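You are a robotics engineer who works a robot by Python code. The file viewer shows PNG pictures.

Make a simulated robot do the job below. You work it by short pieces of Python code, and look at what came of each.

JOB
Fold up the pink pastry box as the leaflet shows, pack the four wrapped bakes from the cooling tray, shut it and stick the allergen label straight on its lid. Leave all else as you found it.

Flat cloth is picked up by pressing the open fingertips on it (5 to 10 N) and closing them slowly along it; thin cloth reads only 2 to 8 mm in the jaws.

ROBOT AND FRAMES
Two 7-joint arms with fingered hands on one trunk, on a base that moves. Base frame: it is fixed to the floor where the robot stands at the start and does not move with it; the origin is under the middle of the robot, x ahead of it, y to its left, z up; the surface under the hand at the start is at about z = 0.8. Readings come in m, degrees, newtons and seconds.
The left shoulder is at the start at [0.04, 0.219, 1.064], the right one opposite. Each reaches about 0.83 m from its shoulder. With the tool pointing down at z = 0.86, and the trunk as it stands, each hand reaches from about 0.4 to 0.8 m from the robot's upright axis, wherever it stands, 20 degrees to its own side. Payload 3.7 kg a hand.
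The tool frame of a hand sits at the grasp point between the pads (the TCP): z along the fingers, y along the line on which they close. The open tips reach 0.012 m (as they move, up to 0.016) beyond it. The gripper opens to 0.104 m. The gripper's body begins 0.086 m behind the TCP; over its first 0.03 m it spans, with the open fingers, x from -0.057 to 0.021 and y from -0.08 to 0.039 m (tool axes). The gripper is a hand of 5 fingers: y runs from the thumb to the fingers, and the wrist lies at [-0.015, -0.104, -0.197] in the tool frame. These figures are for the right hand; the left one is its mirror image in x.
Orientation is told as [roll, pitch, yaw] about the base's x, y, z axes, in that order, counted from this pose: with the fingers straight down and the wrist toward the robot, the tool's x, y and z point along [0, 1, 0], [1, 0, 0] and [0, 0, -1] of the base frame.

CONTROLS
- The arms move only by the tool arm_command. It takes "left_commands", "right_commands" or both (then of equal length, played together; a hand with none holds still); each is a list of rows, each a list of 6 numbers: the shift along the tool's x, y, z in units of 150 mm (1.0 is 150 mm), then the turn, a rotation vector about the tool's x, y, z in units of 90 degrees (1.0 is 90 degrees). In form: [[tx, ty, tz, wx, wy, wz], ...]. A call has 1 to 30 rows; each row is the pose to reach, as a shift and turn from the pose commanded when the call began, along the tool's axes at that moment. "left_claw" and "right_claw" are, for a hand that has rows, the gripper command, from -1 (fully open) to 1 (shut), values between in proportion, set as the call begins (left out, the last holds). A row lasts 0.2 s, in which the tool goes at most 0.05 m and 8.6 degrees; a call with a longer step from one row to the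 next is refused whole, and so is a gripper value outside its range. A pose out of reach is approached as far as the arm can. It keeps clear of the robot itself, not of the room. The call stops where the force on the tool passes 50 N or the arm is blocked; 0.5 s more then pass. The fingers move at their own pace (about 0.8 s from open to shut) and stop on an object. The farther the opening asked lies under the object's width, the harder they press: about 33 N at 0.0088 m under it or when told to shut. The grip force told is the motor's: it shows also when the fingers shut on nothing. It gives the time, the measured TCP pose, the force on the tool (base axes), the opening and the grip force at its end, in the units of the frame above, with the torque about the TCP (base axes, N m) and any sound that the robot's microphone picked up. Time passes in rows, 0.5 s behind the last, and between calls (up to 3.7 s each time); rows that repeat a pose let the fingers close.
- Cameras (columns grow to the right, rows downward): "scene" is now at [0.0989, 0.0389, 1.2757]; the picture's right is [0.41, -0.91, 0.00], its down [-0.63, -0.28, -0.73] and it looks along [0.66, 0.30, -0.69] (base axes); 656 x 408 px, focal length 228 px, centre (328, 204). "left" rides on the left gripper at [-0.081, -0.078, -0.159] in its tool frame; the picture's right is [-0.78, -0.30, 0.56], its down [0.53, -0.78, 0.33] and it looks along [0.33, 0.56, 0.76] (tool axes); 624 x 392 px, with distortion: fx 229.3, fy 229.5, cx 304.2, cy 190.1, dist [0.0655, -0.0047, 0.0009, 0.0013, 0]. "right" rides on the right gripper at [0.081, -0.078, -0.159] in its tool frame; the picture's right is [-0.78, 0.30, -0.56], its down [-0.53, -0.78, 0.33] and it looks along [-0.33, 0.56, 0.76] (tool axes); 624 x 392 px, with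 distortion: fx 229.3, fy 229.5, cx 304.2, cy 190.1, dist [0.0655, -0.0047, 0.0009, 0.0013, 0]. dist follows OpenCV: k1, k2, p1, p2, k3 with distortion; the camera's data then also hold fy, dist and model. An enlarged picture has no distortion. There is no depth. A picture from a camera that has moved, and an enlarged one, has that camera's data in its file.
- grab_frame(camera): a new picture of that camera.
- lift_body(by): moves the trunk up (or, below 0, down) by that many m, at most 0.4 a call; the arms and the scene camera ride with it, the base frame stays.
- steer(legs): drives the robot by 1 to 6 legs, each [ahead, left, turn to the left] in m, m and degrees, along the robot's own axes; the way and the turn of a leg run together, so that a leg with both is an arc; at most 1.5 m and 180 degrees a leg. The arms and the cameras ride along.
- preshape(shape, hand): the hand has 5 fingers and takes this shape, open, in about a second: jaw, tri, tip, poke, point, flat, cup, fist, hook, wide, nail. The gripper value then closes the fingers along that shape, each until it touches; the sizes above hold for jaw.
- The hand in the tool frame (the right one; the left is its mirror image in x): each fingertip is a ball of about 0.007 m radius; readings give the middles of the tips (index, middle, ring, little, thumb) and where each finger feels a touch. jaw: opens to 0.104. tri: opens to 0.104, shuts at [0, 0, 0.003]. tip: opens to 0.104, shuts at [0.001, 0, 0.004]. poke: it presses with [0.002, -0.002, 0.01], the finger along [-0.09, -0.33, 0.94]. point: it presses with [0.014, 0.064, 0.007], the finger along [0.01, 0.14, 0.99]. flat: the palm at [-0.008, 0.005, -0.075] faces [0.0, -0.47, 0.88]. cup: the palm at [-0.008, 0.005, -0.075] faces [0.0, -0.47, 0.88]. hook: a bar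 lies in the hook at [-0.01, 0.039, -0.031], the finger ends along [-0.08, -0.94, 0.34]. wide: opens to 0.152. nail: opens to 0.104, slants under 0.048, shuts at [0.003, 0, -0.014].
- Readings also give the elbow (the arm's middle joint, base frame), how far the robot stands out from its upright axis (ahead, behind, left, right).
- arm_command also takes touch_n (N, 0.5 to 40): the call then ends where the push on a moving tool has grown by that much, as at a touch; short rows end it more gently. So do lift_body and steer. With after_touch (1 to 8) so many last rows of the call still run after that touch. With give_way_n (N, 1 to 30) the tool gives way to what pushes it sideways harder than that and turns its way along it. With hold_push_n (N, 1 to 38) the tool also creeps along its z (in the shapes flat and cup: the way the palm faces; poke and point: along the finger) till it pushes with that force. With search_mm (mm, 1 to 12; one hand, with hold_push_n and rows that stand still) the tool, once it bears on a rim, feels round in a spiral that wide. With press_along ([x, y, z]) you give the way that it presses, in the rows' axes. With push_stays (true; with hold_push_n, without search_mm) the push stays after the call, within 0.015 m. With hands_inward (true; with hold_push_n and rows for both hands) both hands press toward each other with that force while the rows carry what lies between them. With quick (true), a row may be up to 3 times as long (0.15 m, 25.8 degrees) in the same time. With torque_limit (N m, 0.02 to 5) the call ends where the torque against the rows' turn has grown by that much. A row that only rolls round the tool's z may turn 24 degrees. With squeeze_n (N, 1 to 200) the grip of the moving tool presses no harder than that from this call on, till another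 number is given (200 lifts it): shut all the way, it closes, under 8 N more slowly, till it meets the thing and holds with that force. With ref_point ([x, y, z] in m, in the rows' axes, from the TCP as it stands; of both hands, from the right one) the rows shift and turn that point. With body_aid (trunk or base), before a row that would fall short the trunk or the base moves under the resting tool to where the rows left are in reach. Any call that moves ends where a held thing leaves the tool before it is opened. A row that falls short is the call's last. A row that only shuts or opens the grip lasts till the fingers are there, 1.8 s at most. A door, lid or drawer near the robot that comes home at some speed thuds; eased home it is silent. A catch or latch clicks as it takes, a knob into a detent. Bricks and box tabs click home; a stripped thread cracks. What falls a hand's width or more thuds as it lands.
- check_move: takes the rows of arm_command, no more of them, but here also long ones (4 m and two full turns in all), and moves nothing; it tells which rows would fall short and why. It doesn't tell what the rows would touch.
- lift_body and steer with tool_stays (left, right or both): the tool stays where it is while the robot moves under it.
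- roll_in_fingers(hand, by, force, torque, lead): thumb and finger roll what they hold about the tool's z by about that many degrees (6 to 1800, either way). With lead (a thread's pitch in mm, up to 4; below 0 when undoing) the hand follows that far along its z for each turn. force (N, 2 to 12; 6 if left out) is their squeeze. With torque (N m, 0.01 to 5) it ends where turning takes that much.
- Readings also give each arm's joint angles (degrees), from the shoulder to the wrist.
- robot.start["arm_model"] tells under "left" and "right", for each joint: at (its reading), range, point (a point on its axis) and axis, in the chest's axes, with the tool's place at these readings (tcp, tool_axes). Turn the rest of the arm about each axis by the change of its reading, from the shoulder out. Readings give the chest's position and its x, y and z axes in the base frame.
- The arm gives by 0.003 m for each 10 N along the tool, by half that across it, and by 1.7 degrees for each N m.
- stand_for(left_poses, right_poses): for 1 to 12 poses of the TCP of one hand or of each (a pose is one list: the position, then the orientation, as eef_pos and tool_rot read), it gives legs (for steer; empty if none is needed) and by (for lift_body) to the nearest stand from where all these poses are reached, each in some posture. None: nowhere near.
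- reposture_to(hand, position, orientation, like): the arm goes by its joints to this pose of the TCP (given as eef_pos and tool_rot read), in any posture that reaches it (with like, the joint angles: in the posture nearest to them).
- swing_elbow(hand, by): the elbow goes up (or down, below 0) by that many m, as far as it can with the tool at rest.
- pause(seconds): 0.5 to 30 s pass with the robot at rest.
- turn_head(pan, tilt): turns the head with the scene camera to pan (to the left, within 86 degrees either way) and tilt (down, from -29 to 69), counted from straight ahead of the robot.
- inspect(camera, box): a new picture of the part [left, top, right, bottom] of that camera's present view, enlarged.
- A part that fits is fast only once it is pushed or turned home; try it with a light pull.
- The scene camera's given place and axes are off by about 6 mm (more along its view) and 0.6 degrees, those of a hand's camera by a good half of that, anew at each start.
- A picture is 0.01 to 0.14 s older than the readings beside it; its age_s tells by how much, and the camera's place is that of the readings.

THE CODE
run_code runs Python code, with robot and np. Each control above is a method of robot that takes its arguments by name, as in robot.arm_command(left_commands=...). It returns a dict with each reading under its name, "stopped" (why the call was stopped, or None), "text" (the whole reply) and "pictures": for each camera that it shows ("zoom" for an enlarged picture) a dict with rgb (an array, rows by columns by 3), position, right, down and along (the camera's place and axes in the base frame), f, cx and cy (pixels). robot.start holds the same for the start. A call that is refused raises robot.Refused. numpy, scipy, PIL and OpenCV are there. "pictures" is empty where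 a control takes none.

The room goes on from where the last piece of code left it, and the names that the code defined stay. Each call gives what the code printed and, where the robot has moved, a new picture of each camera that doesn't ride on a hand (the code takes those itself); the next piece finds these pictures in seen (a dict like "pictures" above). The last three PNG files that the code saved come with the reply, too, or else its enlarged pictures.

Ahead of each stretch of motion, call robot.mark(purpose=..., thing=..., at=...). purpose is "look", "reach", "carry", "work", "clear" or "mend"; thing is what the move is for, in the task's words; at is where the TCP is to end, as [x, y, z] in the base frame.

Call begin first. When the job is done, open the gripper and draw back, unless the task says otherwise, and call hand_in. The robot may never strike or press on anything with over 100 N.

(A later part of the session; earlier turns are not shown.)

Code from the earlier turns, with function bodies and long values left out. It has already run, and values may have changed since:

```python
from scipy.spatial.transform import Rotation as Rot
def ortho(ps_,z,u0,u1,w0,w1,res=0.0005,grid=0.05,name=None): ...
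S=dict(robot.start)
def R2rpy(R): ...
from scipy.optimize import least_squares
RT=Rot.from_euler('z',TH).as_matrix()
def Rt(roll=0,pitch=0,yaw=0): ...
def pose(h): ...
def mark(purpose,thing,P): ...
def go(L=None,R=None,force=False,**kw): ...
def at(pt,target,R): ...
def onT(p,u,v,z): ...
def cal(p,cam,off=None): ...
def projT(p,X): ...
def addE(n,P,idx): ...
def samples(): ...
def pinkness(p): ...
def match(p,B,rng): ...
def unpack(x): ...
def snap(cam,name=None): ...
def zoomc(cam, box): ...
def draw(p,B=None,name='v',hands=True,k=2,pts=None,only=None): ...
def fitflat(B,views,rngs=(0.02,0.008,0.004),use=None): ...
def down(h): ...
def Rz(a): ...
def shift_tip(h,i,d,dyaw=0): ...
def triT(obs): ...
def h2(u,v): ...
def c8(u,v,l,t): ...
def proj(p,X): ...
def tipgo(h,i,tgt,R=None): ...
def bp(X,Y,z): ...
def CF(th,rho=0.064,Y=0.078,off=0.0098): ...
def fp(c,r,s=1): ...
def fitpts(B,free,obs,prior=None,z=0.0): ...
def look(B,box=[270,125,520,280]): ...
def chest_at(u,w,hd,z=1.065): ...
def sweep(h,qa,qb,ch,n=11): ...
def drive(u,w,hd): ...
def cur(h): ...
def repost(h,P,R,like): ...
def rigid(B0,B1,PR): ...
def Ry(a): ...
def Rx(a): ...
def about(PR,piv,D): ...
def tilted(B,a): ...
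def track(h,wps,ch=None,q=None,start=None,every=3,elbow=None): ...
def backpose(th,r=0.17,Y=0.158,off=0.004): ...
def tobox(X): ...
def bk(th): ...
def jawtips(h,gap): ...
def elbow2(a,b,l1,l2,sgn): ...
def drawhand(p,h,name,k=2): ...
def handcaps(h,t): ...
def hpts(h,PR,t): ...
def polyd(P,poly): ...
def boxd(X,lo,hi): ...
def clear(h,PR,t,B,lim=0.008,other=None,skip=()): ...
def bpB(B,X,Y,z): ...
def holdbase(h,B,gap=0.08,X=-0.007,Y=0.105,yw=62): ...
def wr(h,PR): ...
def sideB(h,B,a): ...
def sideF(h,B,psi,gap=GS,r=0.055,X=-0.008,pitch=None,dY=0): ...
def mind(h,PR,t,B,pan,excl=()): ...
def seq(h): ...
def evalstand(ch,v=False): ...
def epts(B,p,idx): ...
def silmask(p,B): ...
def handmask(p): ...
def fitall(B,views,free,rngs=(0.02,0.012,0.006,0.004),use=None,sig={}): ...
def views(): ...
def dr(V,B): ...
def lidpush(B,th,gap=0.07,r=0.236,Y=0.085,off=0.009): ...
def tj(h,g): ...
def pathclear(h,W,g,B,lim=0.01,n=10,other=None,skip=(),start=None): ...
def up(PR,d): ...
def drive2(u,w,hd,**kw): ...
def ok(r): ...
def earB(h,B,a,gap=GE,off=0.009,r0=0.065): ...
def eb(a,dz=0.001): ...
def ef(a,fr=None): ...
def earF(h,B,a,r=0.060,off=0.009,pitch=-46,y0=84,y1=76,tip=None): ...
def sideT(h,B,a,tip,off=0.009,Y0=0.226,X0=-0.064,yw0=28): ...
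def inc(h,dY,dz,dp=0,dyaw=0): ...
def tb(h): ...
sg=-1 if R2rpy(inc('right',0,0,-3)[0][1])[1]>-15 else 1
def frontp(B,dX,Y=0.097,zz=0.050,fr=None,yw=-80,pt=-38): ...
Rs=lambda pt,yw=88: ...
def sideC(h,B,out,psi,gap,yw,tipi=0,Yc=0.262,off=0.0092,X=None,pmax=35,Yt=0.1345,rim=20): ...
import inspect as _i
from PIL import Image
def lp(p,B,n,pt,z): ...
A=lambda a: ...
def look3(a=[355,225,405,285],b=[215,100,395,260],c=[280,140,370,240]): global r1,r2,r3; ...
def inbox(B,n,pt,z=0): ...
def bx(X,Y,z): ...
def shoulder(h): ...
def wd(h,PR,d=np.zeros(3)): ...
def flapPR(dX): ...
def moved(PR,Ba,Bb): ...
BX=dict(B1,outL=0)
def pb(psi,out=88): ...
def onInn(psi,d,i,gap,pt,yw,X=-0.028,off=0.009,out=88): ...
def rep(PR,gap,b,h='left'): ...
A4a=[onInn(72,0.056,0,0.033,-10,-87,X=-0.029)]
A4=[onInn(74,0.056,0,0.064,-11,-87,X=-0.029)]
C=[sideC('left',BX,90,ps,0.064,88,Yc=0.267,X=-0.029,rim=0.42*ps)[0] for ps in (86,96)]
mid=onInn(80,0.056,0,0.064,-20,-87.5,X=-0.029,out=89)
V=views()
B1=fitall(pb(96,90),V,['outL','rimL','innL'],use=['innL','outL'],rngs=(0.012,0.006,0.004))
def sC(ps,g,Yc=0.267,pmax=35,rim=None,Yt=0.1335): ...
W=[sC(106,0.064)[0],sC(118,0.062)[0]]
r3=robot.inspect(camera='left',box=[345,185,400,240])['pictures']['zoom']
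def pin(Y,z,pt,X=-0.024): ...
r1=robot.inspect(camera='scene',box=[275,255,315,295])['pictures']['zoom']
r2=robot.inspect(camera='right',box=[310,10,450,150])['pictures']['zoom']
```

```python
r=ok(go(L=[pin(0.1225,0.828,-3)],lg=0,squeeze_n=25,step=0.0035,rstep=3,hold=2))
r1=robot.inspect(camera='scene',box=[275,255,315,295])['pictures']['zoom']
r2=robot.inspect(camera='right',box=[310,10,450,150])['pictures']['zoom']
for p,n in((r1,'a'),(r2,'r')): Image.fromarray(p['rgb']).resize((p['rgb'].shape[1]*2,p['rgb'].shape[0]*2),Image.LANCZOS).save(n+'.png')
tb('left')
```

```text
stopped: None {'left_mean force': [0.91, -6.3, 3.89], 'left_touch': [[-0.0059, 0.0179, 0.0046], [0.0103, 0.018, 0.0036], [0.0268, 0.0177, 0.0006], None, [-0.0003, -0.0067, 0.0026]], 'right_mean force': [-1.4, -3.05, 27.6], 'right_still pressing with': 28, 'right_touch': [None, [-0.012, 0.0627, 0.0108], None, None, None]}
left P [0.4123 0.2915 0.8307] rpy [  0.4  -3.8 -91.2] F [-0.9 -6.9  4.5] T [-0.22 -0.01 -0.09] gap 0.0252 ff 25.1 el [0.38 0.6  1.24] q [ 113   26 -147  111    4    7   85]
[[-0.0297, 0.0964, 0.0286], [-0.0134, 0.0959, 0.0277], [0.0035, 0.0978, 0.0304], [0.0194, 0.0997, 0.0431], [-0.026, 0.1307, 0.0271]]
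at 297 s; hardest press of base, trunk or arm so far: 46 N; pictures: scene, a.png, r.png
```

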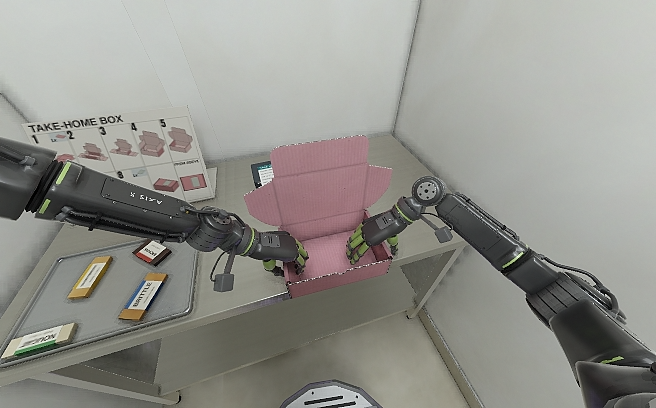

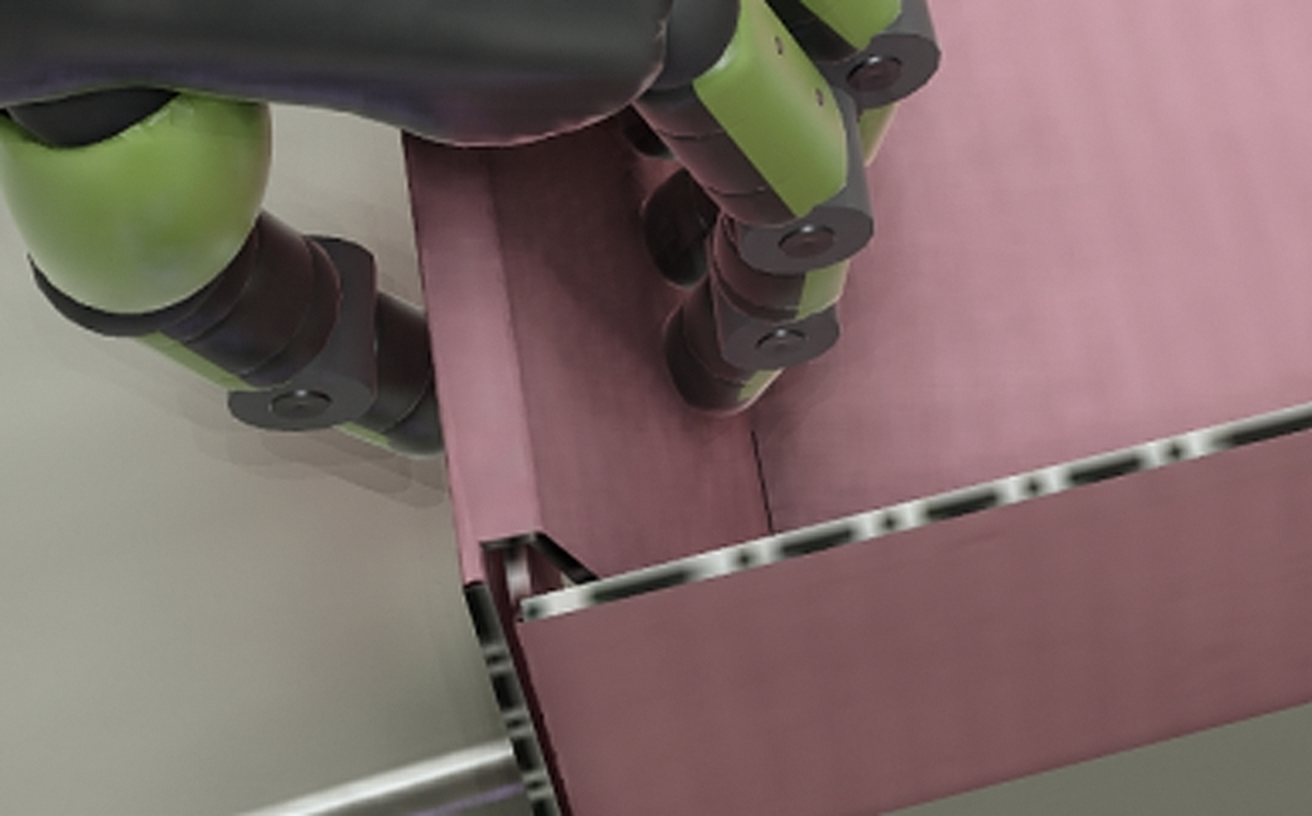

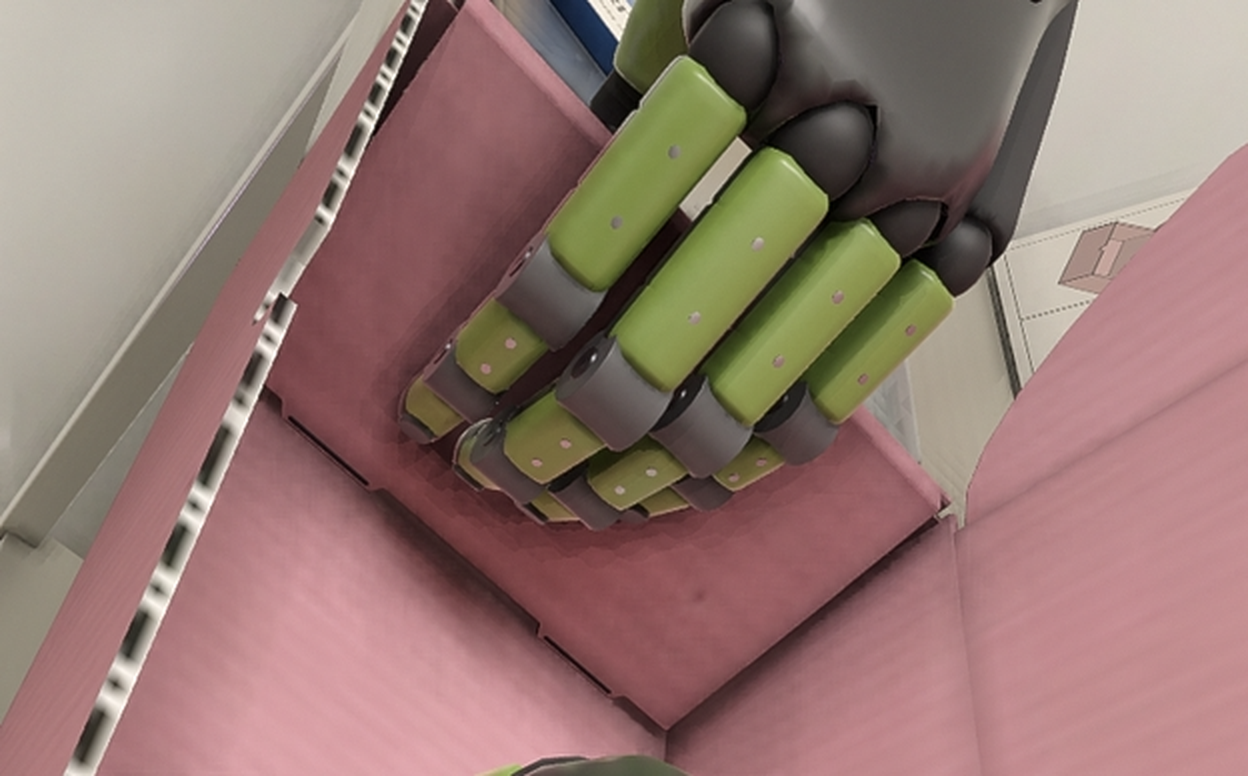

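```python
P,R=cur('left'); pp=np.array([0,0.005,0.003]); print(P)
PR=at(pp,P+R@pp+[0,0,0.0035],R@Rx(-8*sg)); print(R2rpy(PR[1]))
r=go(L=[PR],squeeze_n=200,lg=0,rstep=2,hold=2)
r1=robot.inspect(camera='scene',box=[275,255,315,295])['pictures']['zoom']
r2=robot.inspect(camera='right',box=[310,10,450,150])['pictures']['zoom']
for p,n in((r1,'a'),(r2,'r')): Image.fromarray(p['rgb']).resize((p['rgb'].shape[1]*2,p['rgb'].shape[0]*2),Image.LANCZOS).save(n+'.png')
tb('left')
```

```text
[0.4125 0.2925 0.8294]
[  0.3762 -11.419  -91.0975]
stopped: None {'left_mean force': [-0.69, 3.49, -0.14], 'left_touch': [[-0.0084, 0.0097, 0.0021], [0.0105, 0.0092, 0.0006], [0.0287, 0.0095, -0.0019], [0.0415, 0.0132, -0.0132], [-0.0026, -0.0005, 0.0015]], 'right_mean force': [-1.99, -2.77, 28.48], 'right_still pressing with': 28, 'right_touch': [None, [-0.0122, 0.0608, 0.0108], None, None, None]}
left P [0.414  0.2974 0.8295] rpy [  0.1 -11.1 -90.7] F [-0.4  3.8 -0.2] T [ 0.1   0.06 -0.11] gap 0.0136 ff 33.1 el [0.37 0.65 1.2 ] q [ 106   36 -140  111   -4    8   85]
[[-0.0298, 0.1103, 0.028], [-0.0119, 0.1107, 0.0289], [0.0048, 0.1095, 0.032], [0.0198, 0.1111, 0.0427], [-0.0243, 0.1294, 0.0274]]
at 300 s; hardest press of base, trunk or arm so far: 46 N; pictures: scene, a.png, r.png
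```

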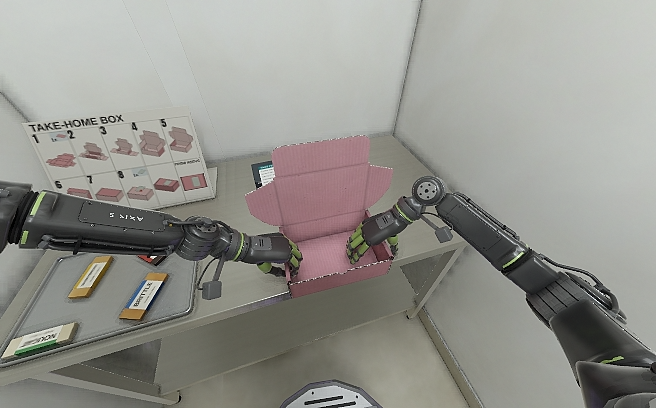

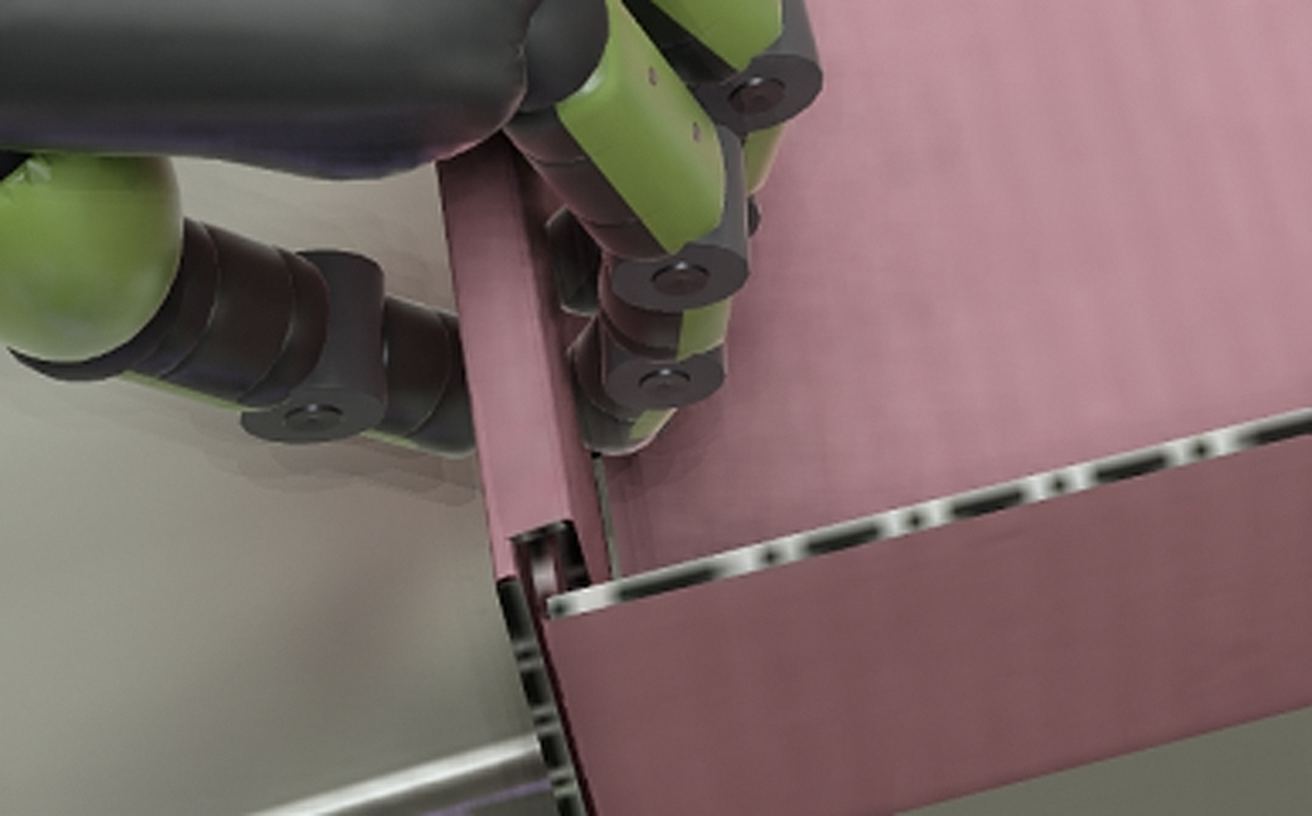

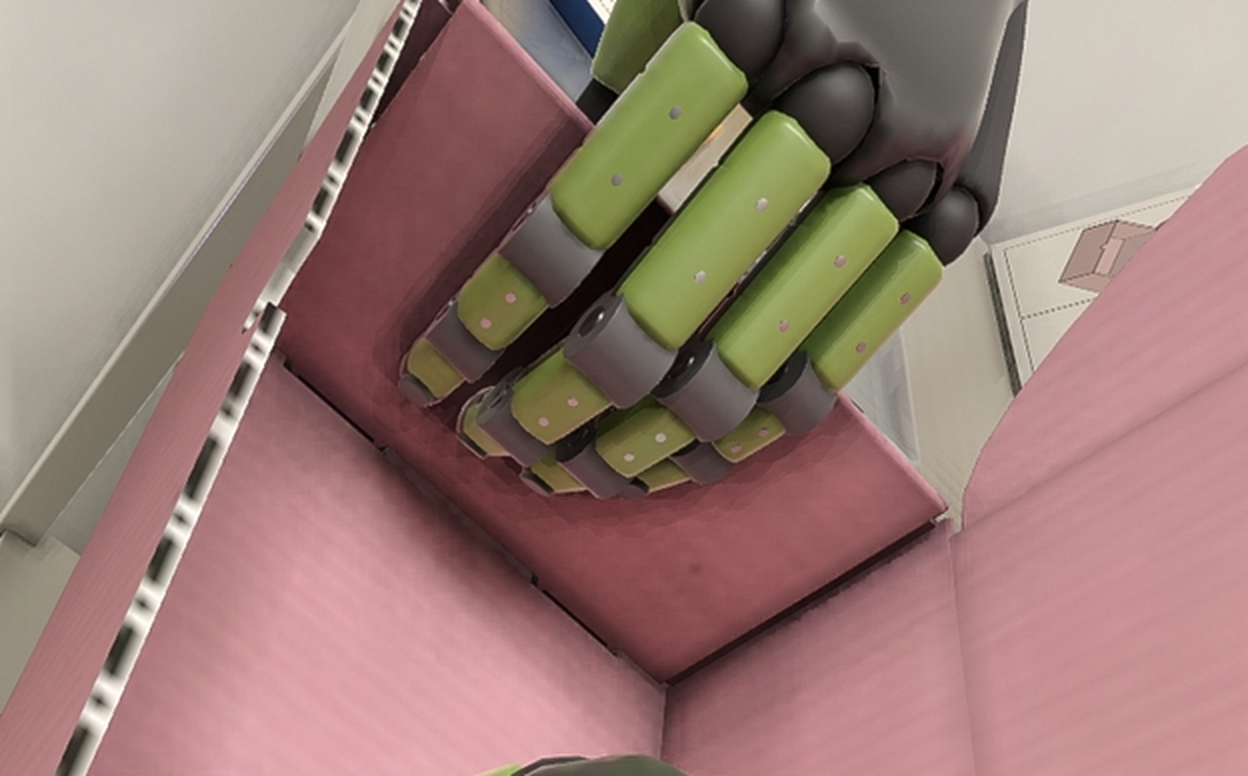

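```python
P,R=cur('left'); pp=np.array([0,0.004,0.002])
PR=at(pp,P+R@pp+[0,0.0005,-0.004],R@Rx(10*sg)); print(R2rpy(PR[1]))
go(L=[PR],check=True,rstep=2.5)
mark('work','left inner panel tabs into their slots',PR[0])
r=go(L=[PR],rstep=2.5,hold=3,hold_push_n=34,press_along=down('left'))
r1=robot.inspect(camera='scene',box=[275,255,315,295])['pictures']['zoom']
r2=robot.inspect(camera='right',box=[310,10,450,150])['pictures']['zoom']
for p,n in((r1,'a'),(r2,'r')): Image.fromarray(p['rgb']).resize((p['rgb'].shape[1]*2,p['rgb'].shape[0]*2),Image.LANCZOS).save(n+'.png')
tb('left')
```

```text
[  0.0981  -1.1    -90.6826]
4 every row is in reach
left fingertips at the last pose, as now bent (base frame): [[0.3, 0.392, 0.825], [0.319, 0.396, 0.826], [0.334, 0.4, 0.829], [0.349, 0.401, 0.84], [0.302, 0.411, 0.826]]
stopped: None {'left_mean force': [-6.24, 8.67, 36.31], 'left_touch': [[-0.0062, 0.0077, 0.0027], [0.0113, 0.008, 0.0021], [0.028, 0.007, -0.0011], [0.0425, 0.0091, -0.0136], [-0.0017, -0.0009, -0.0001]], 'right_mean force': [0.66, -4.76, 27.36], 'right_still pressing with': 28, 'right_touch': [None, [-0.011, 0.0622, 0.0111], None, None, None], 'heard': 'click, click'}
left P [0.4129 0.2949 0.8261] rpy [  0.6  -1.8 -91.3] F [-4.2  9.6 35.9] T [-0.16 -0.04 -0.17] gap 0.0145 ff 33.2 el [0.38 0.59 1.24] q [ 113   24 -148  110   -1    7   91]
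[[-0.0297, 0.1097, 0.0234], [-0.0124, 0.1086, 0.0236], [0.0042, 0.1095, 0.0265], [0.0189, 0.1076, 0.0383], [-0.0256, 0.1277, 0.0247]]
at 304 s; hardest press of base, trunk or arm so far: 46 N; pictures: scene, a.png, r.png
```

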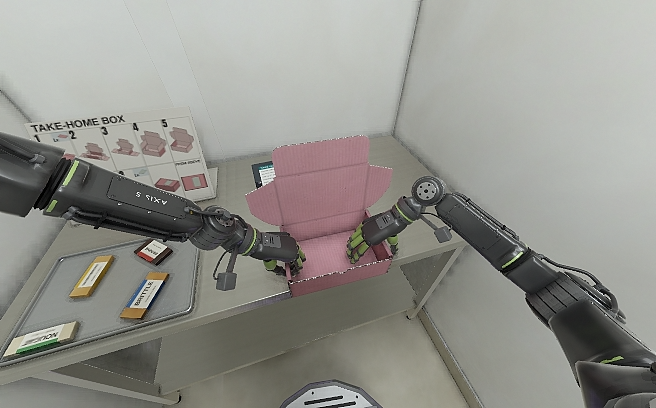

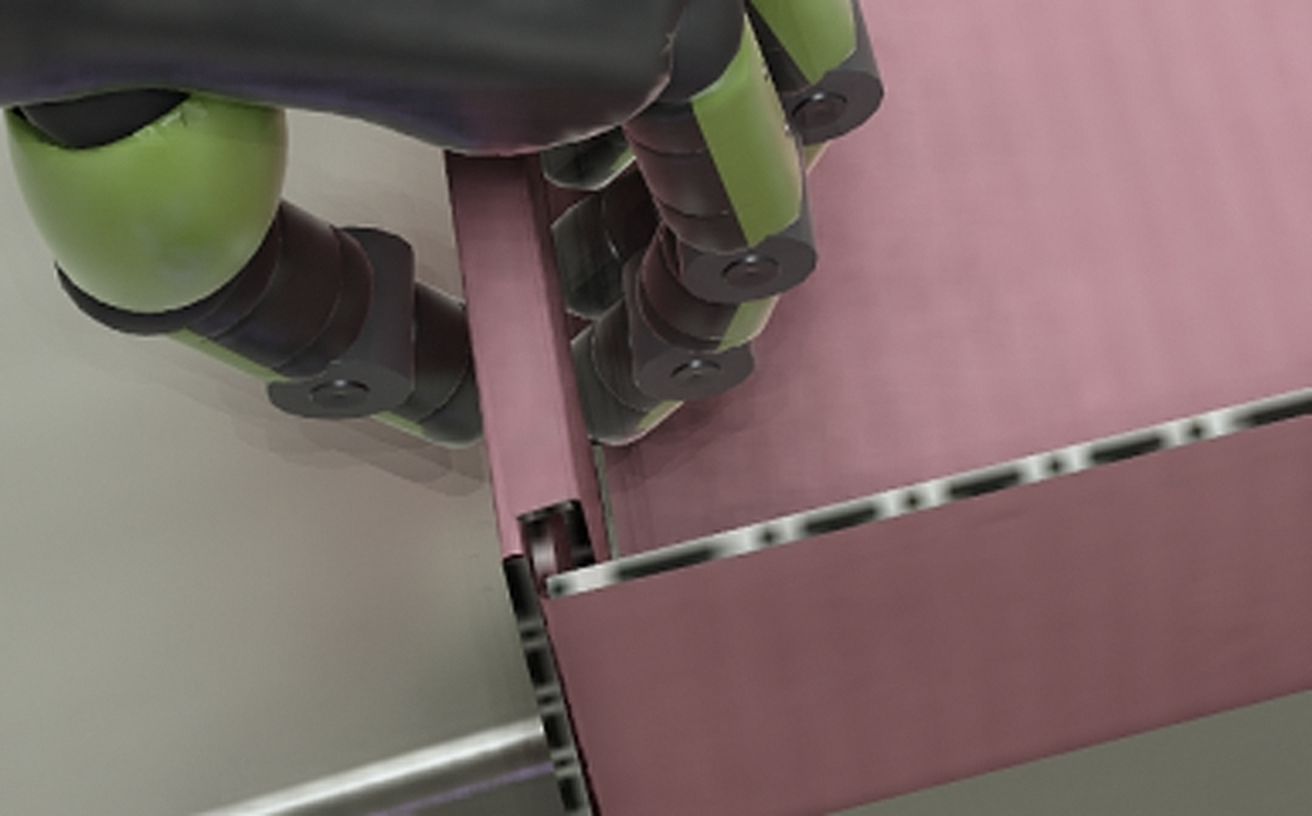

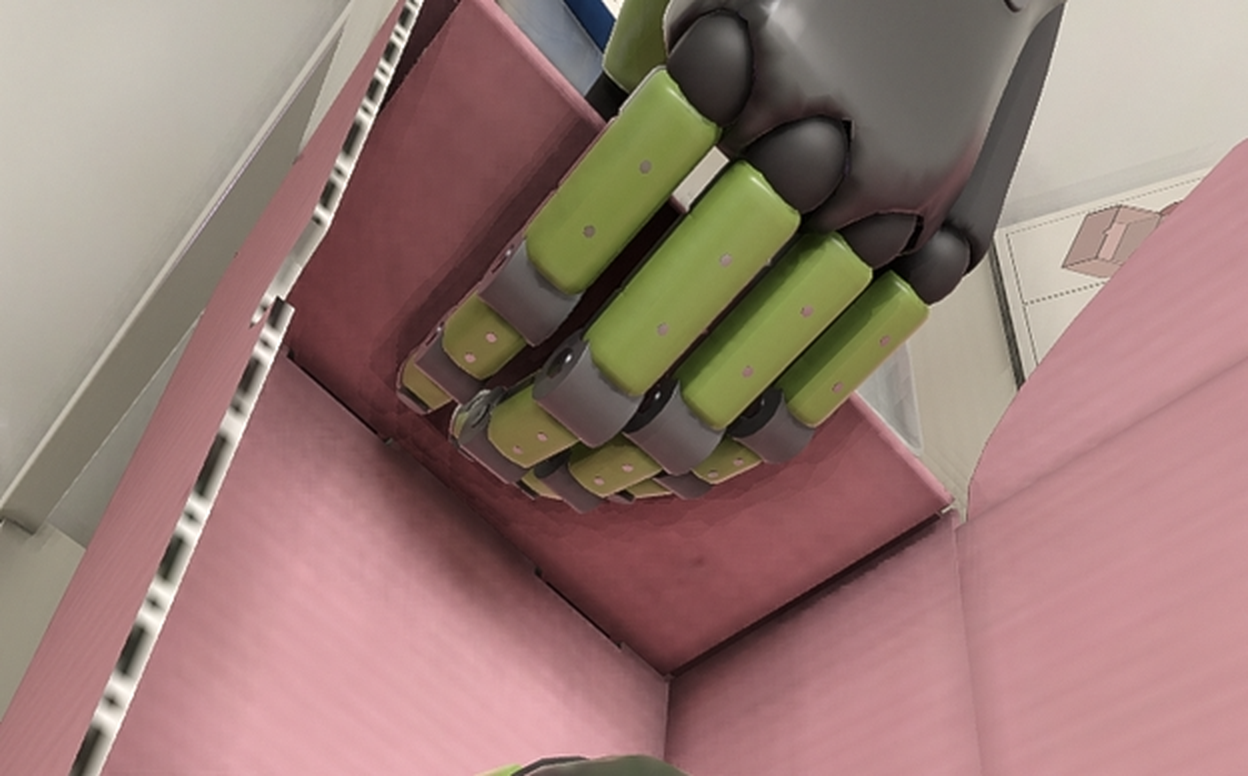

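```python
sc=snap('scene')
r1=robot.inspect(camera='scene',box=[0,215,215,370])['pictures']['zoom']
Image.fromarray(r1['rgb']).resize((r1['rgb'].shape[1]*2,r1['rgb'].shape[0]*2),Image.LANCZOS).save('a.png')
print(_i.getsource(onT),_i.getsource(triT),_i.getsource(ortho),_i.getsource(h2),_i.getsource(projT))
print(RT.T@r1['position'])
```

```text
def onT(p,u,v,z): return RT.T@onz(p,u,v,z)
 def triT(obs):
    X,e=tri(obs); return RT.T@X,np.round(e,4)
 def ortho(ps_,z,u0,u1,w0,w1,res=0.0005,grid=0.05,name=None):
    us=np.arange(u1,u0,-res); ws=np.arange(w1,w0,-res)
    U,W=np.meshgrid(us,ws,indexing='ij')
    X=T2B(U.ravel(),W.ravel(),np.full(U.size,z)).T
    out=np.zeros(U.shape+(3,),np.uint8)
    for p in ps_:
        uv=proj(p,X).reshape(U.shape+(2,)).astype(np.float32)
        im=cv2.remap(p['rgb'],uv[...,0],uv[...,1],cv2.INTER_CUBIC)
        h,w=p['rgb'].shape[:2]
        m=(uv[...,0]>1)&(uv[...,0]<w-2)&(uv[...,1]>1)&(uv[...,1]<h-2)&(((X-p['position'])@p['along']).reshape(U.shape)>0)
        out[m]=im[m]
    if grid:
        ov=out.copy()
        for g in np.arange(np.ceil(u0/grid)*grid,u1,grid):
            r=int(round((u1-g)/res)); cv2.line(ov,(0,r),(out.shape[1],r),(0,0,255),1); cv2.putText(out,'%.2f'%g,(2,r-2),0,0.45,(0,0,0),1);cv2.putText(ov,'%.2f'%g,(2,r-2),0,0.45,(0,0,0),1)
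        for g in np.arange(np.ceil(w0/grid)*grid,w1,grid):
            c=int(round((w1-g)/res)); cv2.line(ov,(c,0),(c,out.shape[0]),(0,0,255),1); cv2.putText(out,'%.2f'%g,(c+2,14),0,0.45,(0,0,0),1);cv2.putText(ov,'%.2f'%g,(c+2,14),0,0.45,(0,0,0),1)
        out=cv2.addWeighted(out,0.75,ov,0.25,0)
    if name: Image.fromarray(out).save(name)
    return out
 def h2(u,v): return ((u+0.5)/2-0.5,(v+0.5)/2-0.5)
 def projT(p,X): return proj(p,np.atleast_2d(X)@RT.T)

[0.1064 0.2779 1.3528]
at 306 s; hardest press of base, trunk or arm so far: 46 N; pictures: a.png
```

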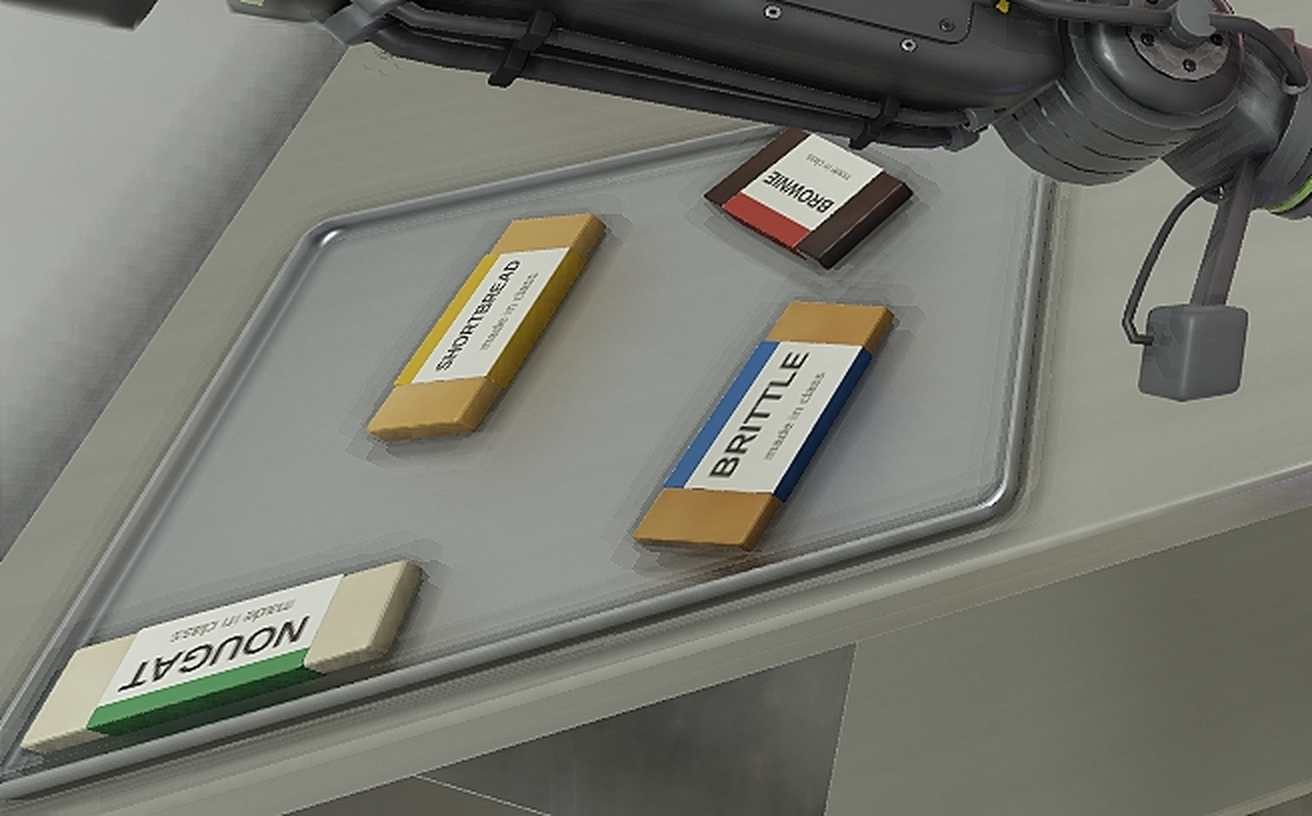

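```python
ZB={'brittle':[112,266,176,326],'short':[60,250,120,304],'nougat':[0,312,86,364],'brownie':[126,232,178,272]}
ZP={k:robot.inspect(camera='scene',box=b)['pictures']['zoom'] for k,b in ZB.items()}
im=Image.new('RGB',(1312,816))
for i,k in enumerate(ZP): im.paste(Image.fromarray(ZP[k]['rgb']),(656*(i%2),408*(i//2)))
im.save('a.png'); print([p['rgb'].shape for p in ZP.values()])
```

```text
[(408, 656, 3), (408, 656, 3), (408, 656, 3), (408, 656, 3)]
at 309 s; hardest press of base, trunk or arm so far: 46 N; pictures: a.png
```

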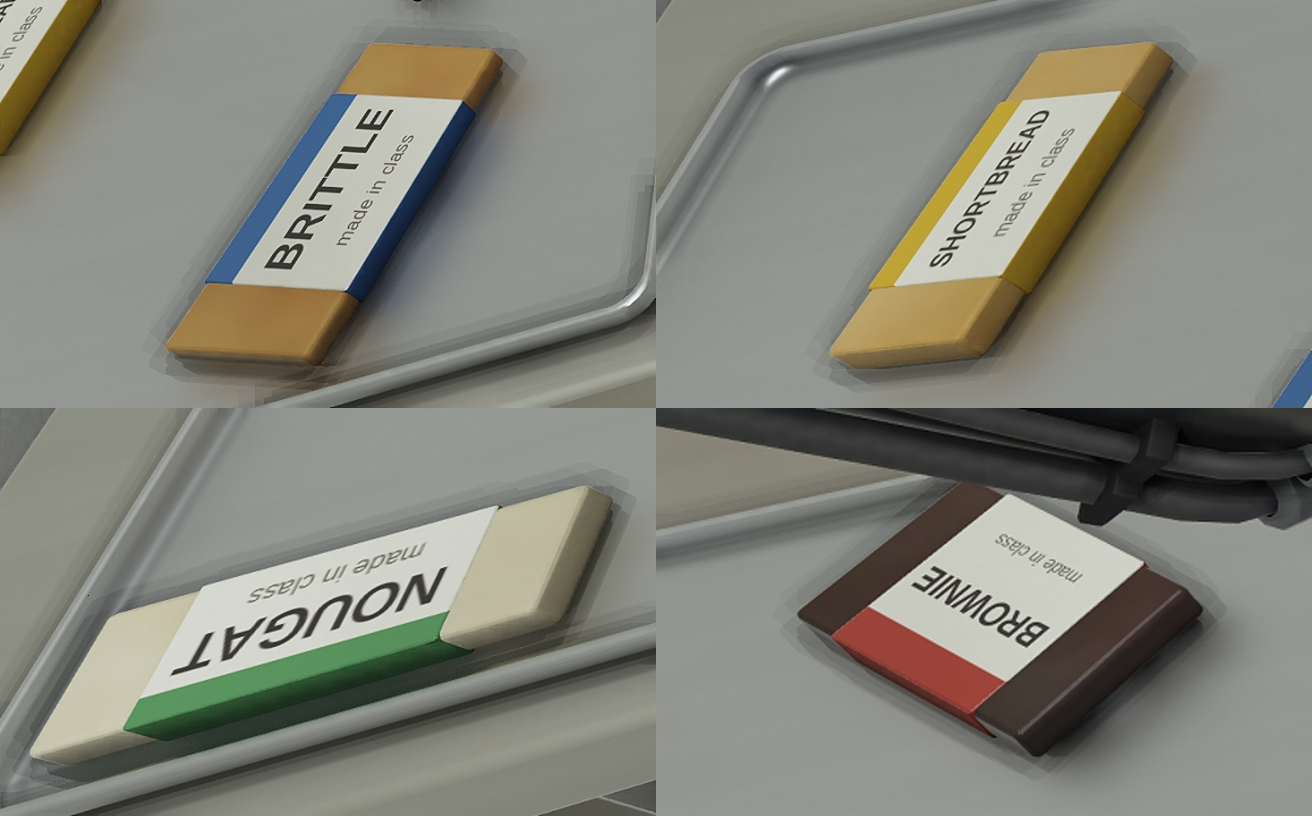

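```python
ZT=0.802
def bcorner(K,sx,sy,top): return np.array([K[0],K[1],0])+Rz(K[2])@np.array([sx*K[3]/2,sy*K[4]/2,0])+[0,0,ZT+top*K[5]]
# K=(u,w,yaw of long axis,L,W,H)
def fitbake(K0,obs):
    def res(K): return np.concatenate([(projT(p,bcorner(K,*c))[0]-np.array(uv))/(p['f']/1000) for p,c,uv in obs])
    s=least_squares(res,K0,x_scale=[.001,.001,1,.001,.001,.001]); print(np.round(s.x,4),np.round(np.abs(s.fun).max(),1)); return s.x
o=lambda k,i,L:[(ZP[k],c,(uv[0]-656*(i%2),uv[1]-408*(i//2))) for c,uv in L]
BK={}
BK['brittle']=fitbake([0.47,0.63,-15,0.14,0.05,0.012],o('brittle',0,[((1,1,1),(369,42)),((1,-1,1),(496,48)),((-1,-1,1),(303,359)),((-1,1,1),(163,351)),((1,-1,0),(506,60)),((-1,-1,0),(318,368))]))
BK['short']=fitbake([0.56,0.8,-10,0.13,0.04,0.016],o('short',1,[((1,1,1),(1042,51)),((1,-1,1),(1155,40)),((-1,-1,1),(958,343)),((-1,1,1),(827,353)),((1,-1,0),(1175,60)),((-1,-1,0),(984,358)),((-1,1,0),(850,369))]))
BK['nougat']=fitbake([0.43,0.87,90,0.15,0.045,0.02],o('nougat',2,[((1,-1,1),(108,615)),((-1,-1,1),(585,483)),((-1,1,1),(531,606)),((1,1,1),(26,757)),((-1,-1,0),(615,497)),((-1,1,0),(560,620))]))
BK['brownie']=fitbake([0.6,0.63,50,0.085,0.07,0.018],o('brownie',3,[((1,1,1),(795,614)),((-1,1,1),(1014,737)),((-1,-1,1),(1186,584)),((-1,-1,0),(1206,609)),((-1,1,0),(1039,759))]))
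for k,K in BK.items(): print(k,np.round([bcorner(K,a,b,1)[:2] for a,b in((1,1),(1,-1),(-1,-1),(-1,1))],3).tolist())
ortho([r1],0.813,0.36,0.70,0.48,1.0,name='a.png');
```

```text
[  0.4666   0.6274 -21.2222   0.1118   0.0492   0.0082] 1.0
[  0.5617   0.7682 -11.7522   0.1109   0.0391   0.0108] 1.5
[ 0.424   0.8122 90.6622  0.1106  0.0345  0.0109] 1.5
[ 0.5955  0.636  47.4592  0.088   0.0516  0.0118] 0.3
brittle [[0.528, 0.63], [0.51, 0.584], [0.406, 0.625], [0.423, 0.671]]
short [[0.62, 0.776], [0.612, 0.738], [0.503, 0.76], [0.511, 0.799]]
nougat [[0.406, 0.867], [0.441, 0.868], [0.442, 0.757], [0.407, 0.757]]
brownie [[0.606, 0.686], [0.644, 0.651], [0.585, 0.586], [0.547, 0.621]]
at 309 s; hardest press of base, trunk or arm so far: 46 N; pictures: a.png
```

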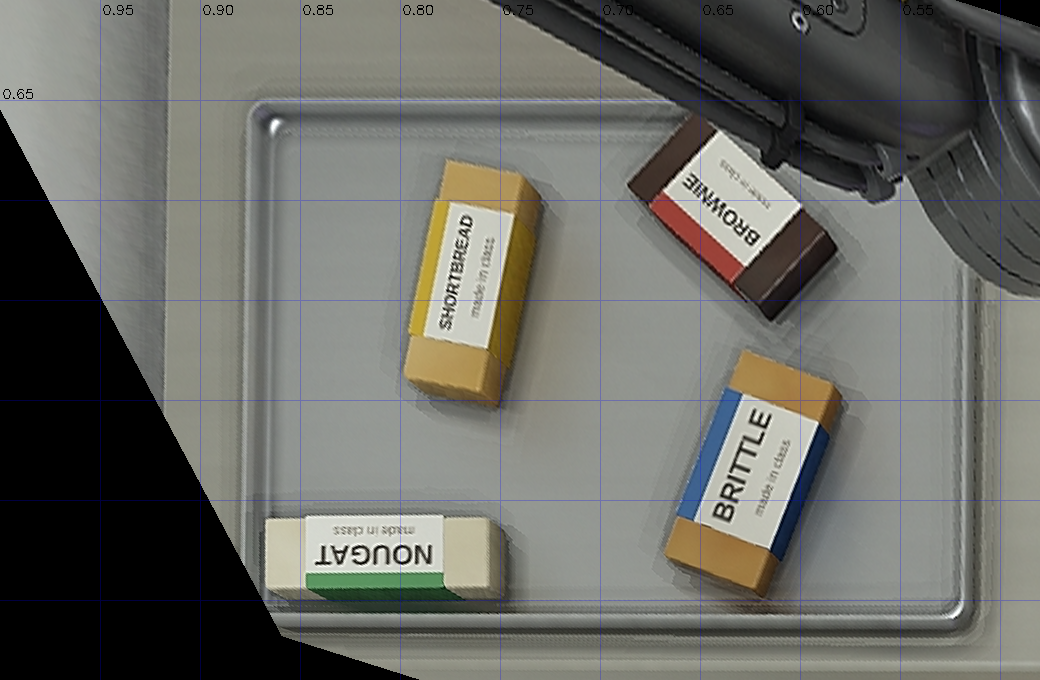

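```python
pr=snap('right'); Image.fromarray(pr['rgb']).resize((1248,784),Image.LANCZOS).save('r.png')
Image.fromarray(sc['rgb']).resize((1312,816),Image.LANCZOS).save('a.png')
print(S.get('left joints allow a turn about the tool\'s z of'))
```

```text
[350.0, 0.0]
at 311 s; hardest press of base, trunk or arm so far: 46 N; pictures: r.png, a.png
```

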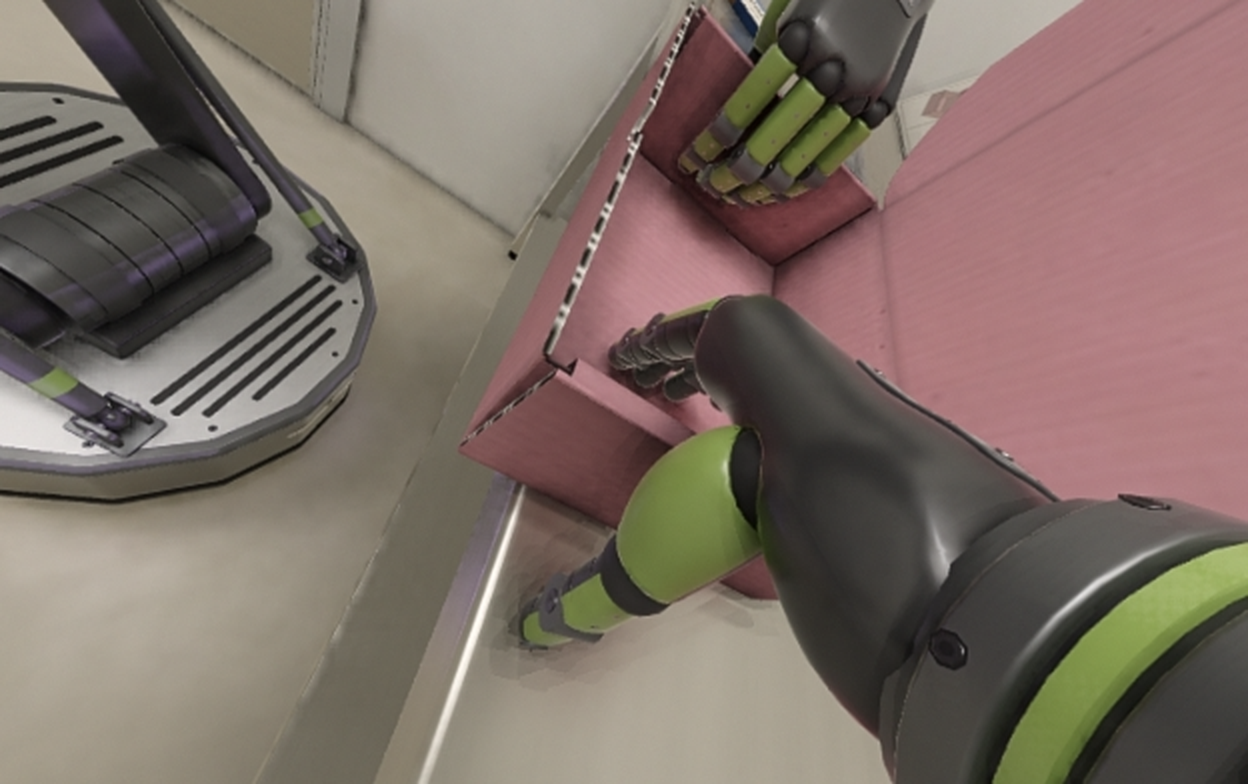

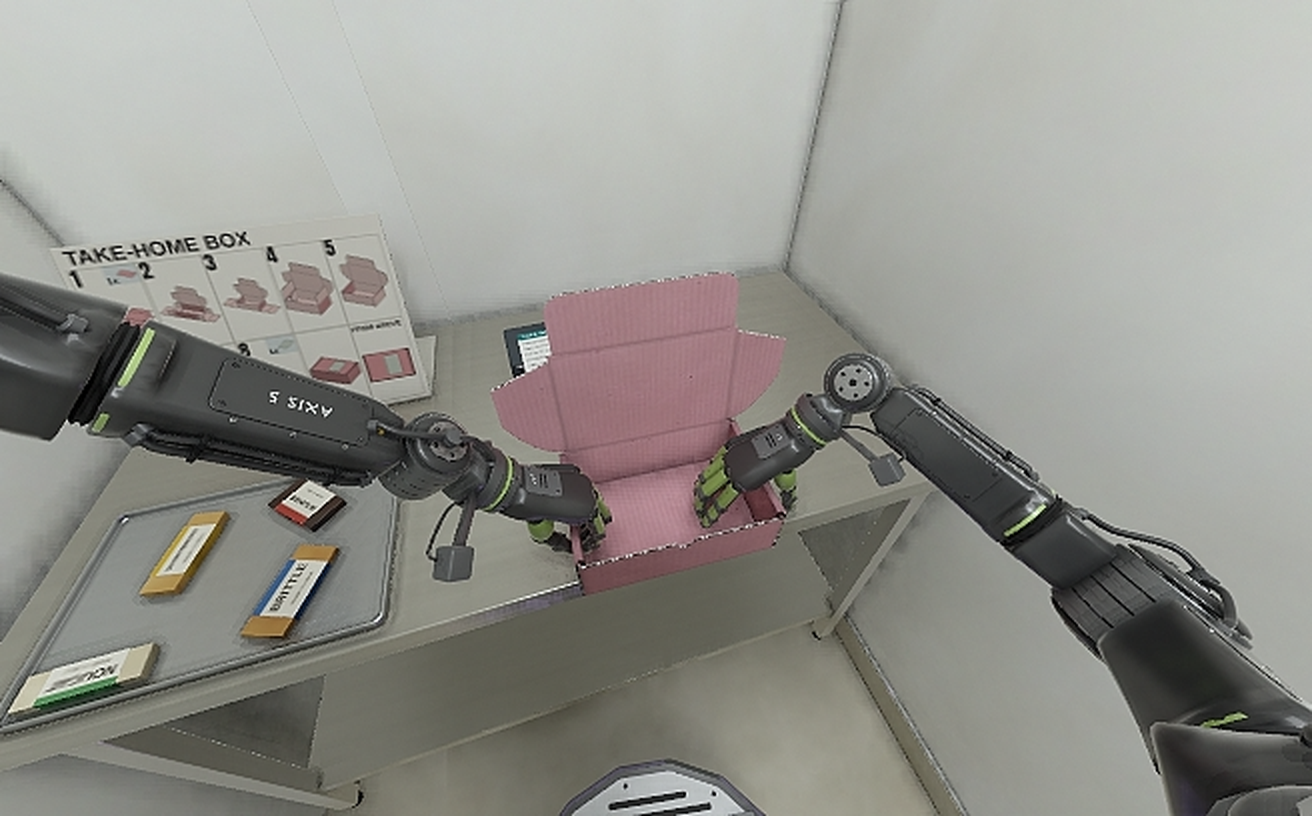

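```python
for uv in ((352,126),(430,178),(510,232),(250,55)): print(np.round(onT(pr,*h2(*uv),0.0),3))
# back-left room corner: intersect ray with back wall u~1.05
for uv in ((2,182),(45,225)):
    a=onT(sc,*h2(*uv),1.0); c=RT.T@sc['position']; d=a-c; print(np.round(c+d*(1.05-c[0])/d[0],3))
for uv in ((835,40),(790,250)):
    a=onT(sc,*h2(*uv),1.0); c=RT.T@sc['position']; d=a-c; print(np.round(c+d*(-0.361-c[1])/d[1],3))
```

```text
[-0.034  0.955  0.   ]
[0.154 0.961 0.   ]
[0.384 0.965 0.   ]
[-0.242  0.955  0.   ]
[1.05  0.982 1.122]
[1.05  0.98  1.059]
[ 1.066 -0.361  1.237]
[ 1.067 -0.361  0.822]
at 311 s; hardest press of base, trunk or arm so far: 46 N; pictures: none, as the robot has not moved
```

```python
BX.update(outL=90,rimL=90,innL=90,earFL=90,earBL=90)
V=views()
BX=fitall(BX,V,['u','w','yaw','front','back','lid','flapL','flapR'],use=['base','front','back','lid','flapL','flapR','outL','outR'],rngs=(0.008,0.004,0.004))
PL,RL=pose('left'); PRr,RR=pose('right')
GR=(bpB(BX,-0.024,-0.1235,0.8255),Rz(BX['yaw'])@Rt(0,-4,90))
print(GR[0],PRr)
mark('reach','right wall of the box',GR[0])
r=ok(go(L=[(PL+[0,0,0.0015],RL)],R=[(0.5*(PRr+GR[0])+[0,0,0.003],GR[1]),GR],rg=0.03,step=0.008,rstep=4))
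```

```text
{'u': 0.434, 'w': 0.173, 'yaw': -1.8, 'front': 85.8, 'back': 85.5, 'lid': 1.3, 'flapL': 8.9, 'flapR': 1.9} res 0.6 mm {'base': 98, 'front': 125, 'lid': 1, 'flapL': 35, 'outL': 21, 'flapR': 40, 'outR': 26}
[0.4061 0.0503 0.8255] [0.4037 0.0655 0.8125]
stopped: None {'left_touch': [[-0.0054, 0.0084, 0.0017], [0.0108, 0.008, 0.0012], [0.0283, 0.0083, -0.0004], [0.0429, 0.009, -0.0135], [-0.0013, -0.0009, -0.0005]]}
left P [0.4117 0.2965 0.828 ] rpy [  0.4  -1.6 -91.8] F [-3.2  3.6 15.7] T [-0.09  0.04 -0.17] gap 0.0132 ff 33.1 el [0.38 0.59 1.25] q [ 113   25 -147  111  -12    7  102]
right P [0.4049 0.0473 0.8184] rpy [ 0.9 -3.4 88.1] F [ 0.1 -0.7  0.2] T [0.04 0.03 0.  ] gap 0.0276 ff 0.0 el [ 0.14 -0.15  0.96] q [ 38  43 -37  92  92 -86 -66]
at 315 s; hardest press of base, trunk or arm so far: 46 N; pictures: scene, 797_zoom.png
```

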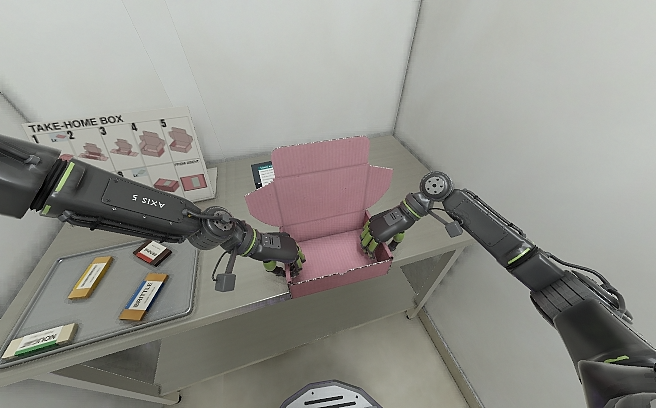

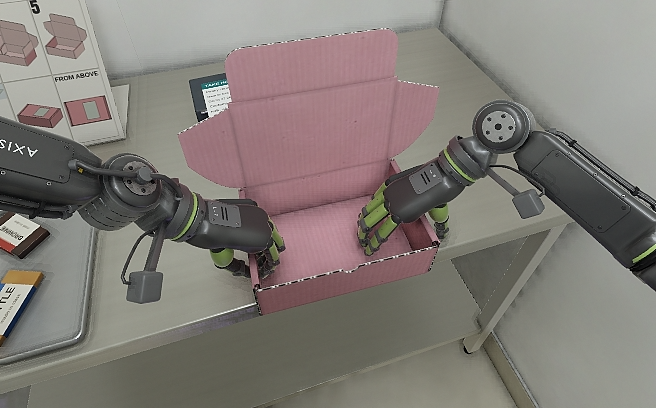

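```python
def cur(h):
    P,R=pose(h); F=RT.T@np.array(S[h+'_contact_force']); T=RT.T@np.array(S[h+'_wrist_torque'])
    if np.linalg.norm(F)>2.5:
        f=R.T@F; P=P-R@(f*np.array([0.00025,0.00025,0.0005]))
    if np.linalg.norm(T)>0.2: R=Rot.from_rotvec(-T*np.radians(1.7)).as_matrix()@R
    return P,R
PL,RL=pose('left')
r=ok(go(L=[(PL+[0,0,0.0012],RL)],R=[(GR[0],GR[1])],rg=0,step=0.004,squeeze_n=20,hold=1))
B2=dict(BX,u=0.484,w=0.175,yaw=0)
a=moved(pose('left'),BX,B2); b=moved(pose('right'),BX,B2)
mark('carry','box onto the table',b[0])
r=ok(go(L=[up(a,0.0005)],R=[up(b,0.0005)],step=0.015))
V=views()
B1=fitall(B2,V,['u','w','z','yaw','front','back','lid','flapL','flapR'],use=['base','front','back','lid','flapL','flapR','outL','outR'])
dr(V,B1)
```

```text
stopped: None {'left_touch': [[-0.0058, 0.0084, 0.0042], [0.0105, 0.0087, 0.0025], [0.027, 0.0093, -0.0001], [0.0428, 0.0088, -0.0117], [-0.0011, 0.0001, 0.0007]], 'right_touch': [[0.0066, 0.0055, 0.0029], [-0.0116, 0.006, 0.0044], [-0.028, 0.0057, 0.0004], [-0.0427, 0.007, -0.0114], [-0.0004, -0.0038, 0.0029]]}
left P [0.4124 0.2982 0.8313] rpy [  0.3  -1.5 -91.3] F [-0.4 -2.7 -0.9] T [-0.02  0.06 -0.1 ] gap 0.0107 ff 20.0 el [0.38 0.59 1.25] q [ 114   25 -147  112  -12    7  102]
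right P [0.4073 0.0514 0.8219] rpy [ 0.3 -4.1 88.4] F [0.  2.7 0.3] T [ 0.01 -0.01  0.12] gap 0.0054 ff 19.7 el [ 0.14 -0.15  0.97] q [ 38  43 -37  93  92 -86 -66]
stopped: None {'left_touch': [[-0.0053, 0.0088, 0.003], [0.0116, 0.0088, 0.0026], [0.0271, 0.0095, -0.0001], [0.0429, 0.0092, -0.0117], [-0.0008, -0.0007, 0.001]], 'right_touch': [[0.0067, 0.0057, 0.004], [-0.0108, 0.0054, 0.0046], [-0.0279, 0.0063, 0.0], [-0.0438, 0.0069, -0.012], [0.0009, -0.0041, 0.0032]]}
left P [0.4572 0.2983 0.8308] rpy [  0.2  -1.4 -89.5] F [ 0.4 -2.2  0.2] T [-0.05  0.06 -0.08] gap 0.0107 ff 20.3 el [0.38 0.59 1.24] q [ 112   26 -145  103  -14   14  105]
right P [0.4593 0.053  0.8239] rpy [ 0.2 -4.2 90.4] F [-0.5  2.8 -0.3] T [-0.04  0.02  0.14] gap 0.0047 ff 20.0 el [ 0.19 -0.12  0.97] q [ 47  35 -39  78  91 -90 -72]
{'u': 0.486, 'w': 0.1748, 'z': 0.805, 'yaw': 1.0, 'front': 86.0, 'back': 85.4, 'lid': 2.5, 'flapL': 9.4, 'flapR': 1.8} res 0.5 mm {'base': 73, 'front': 94, 'lid': 1, 'flapL': 39, 'outL': 24, 'flapR': 41, 'outR': 25}
at 318 s; hardest press of base, trunk or arm so far: 46 N; pictures: scene, a.png, l.png, r.png
```

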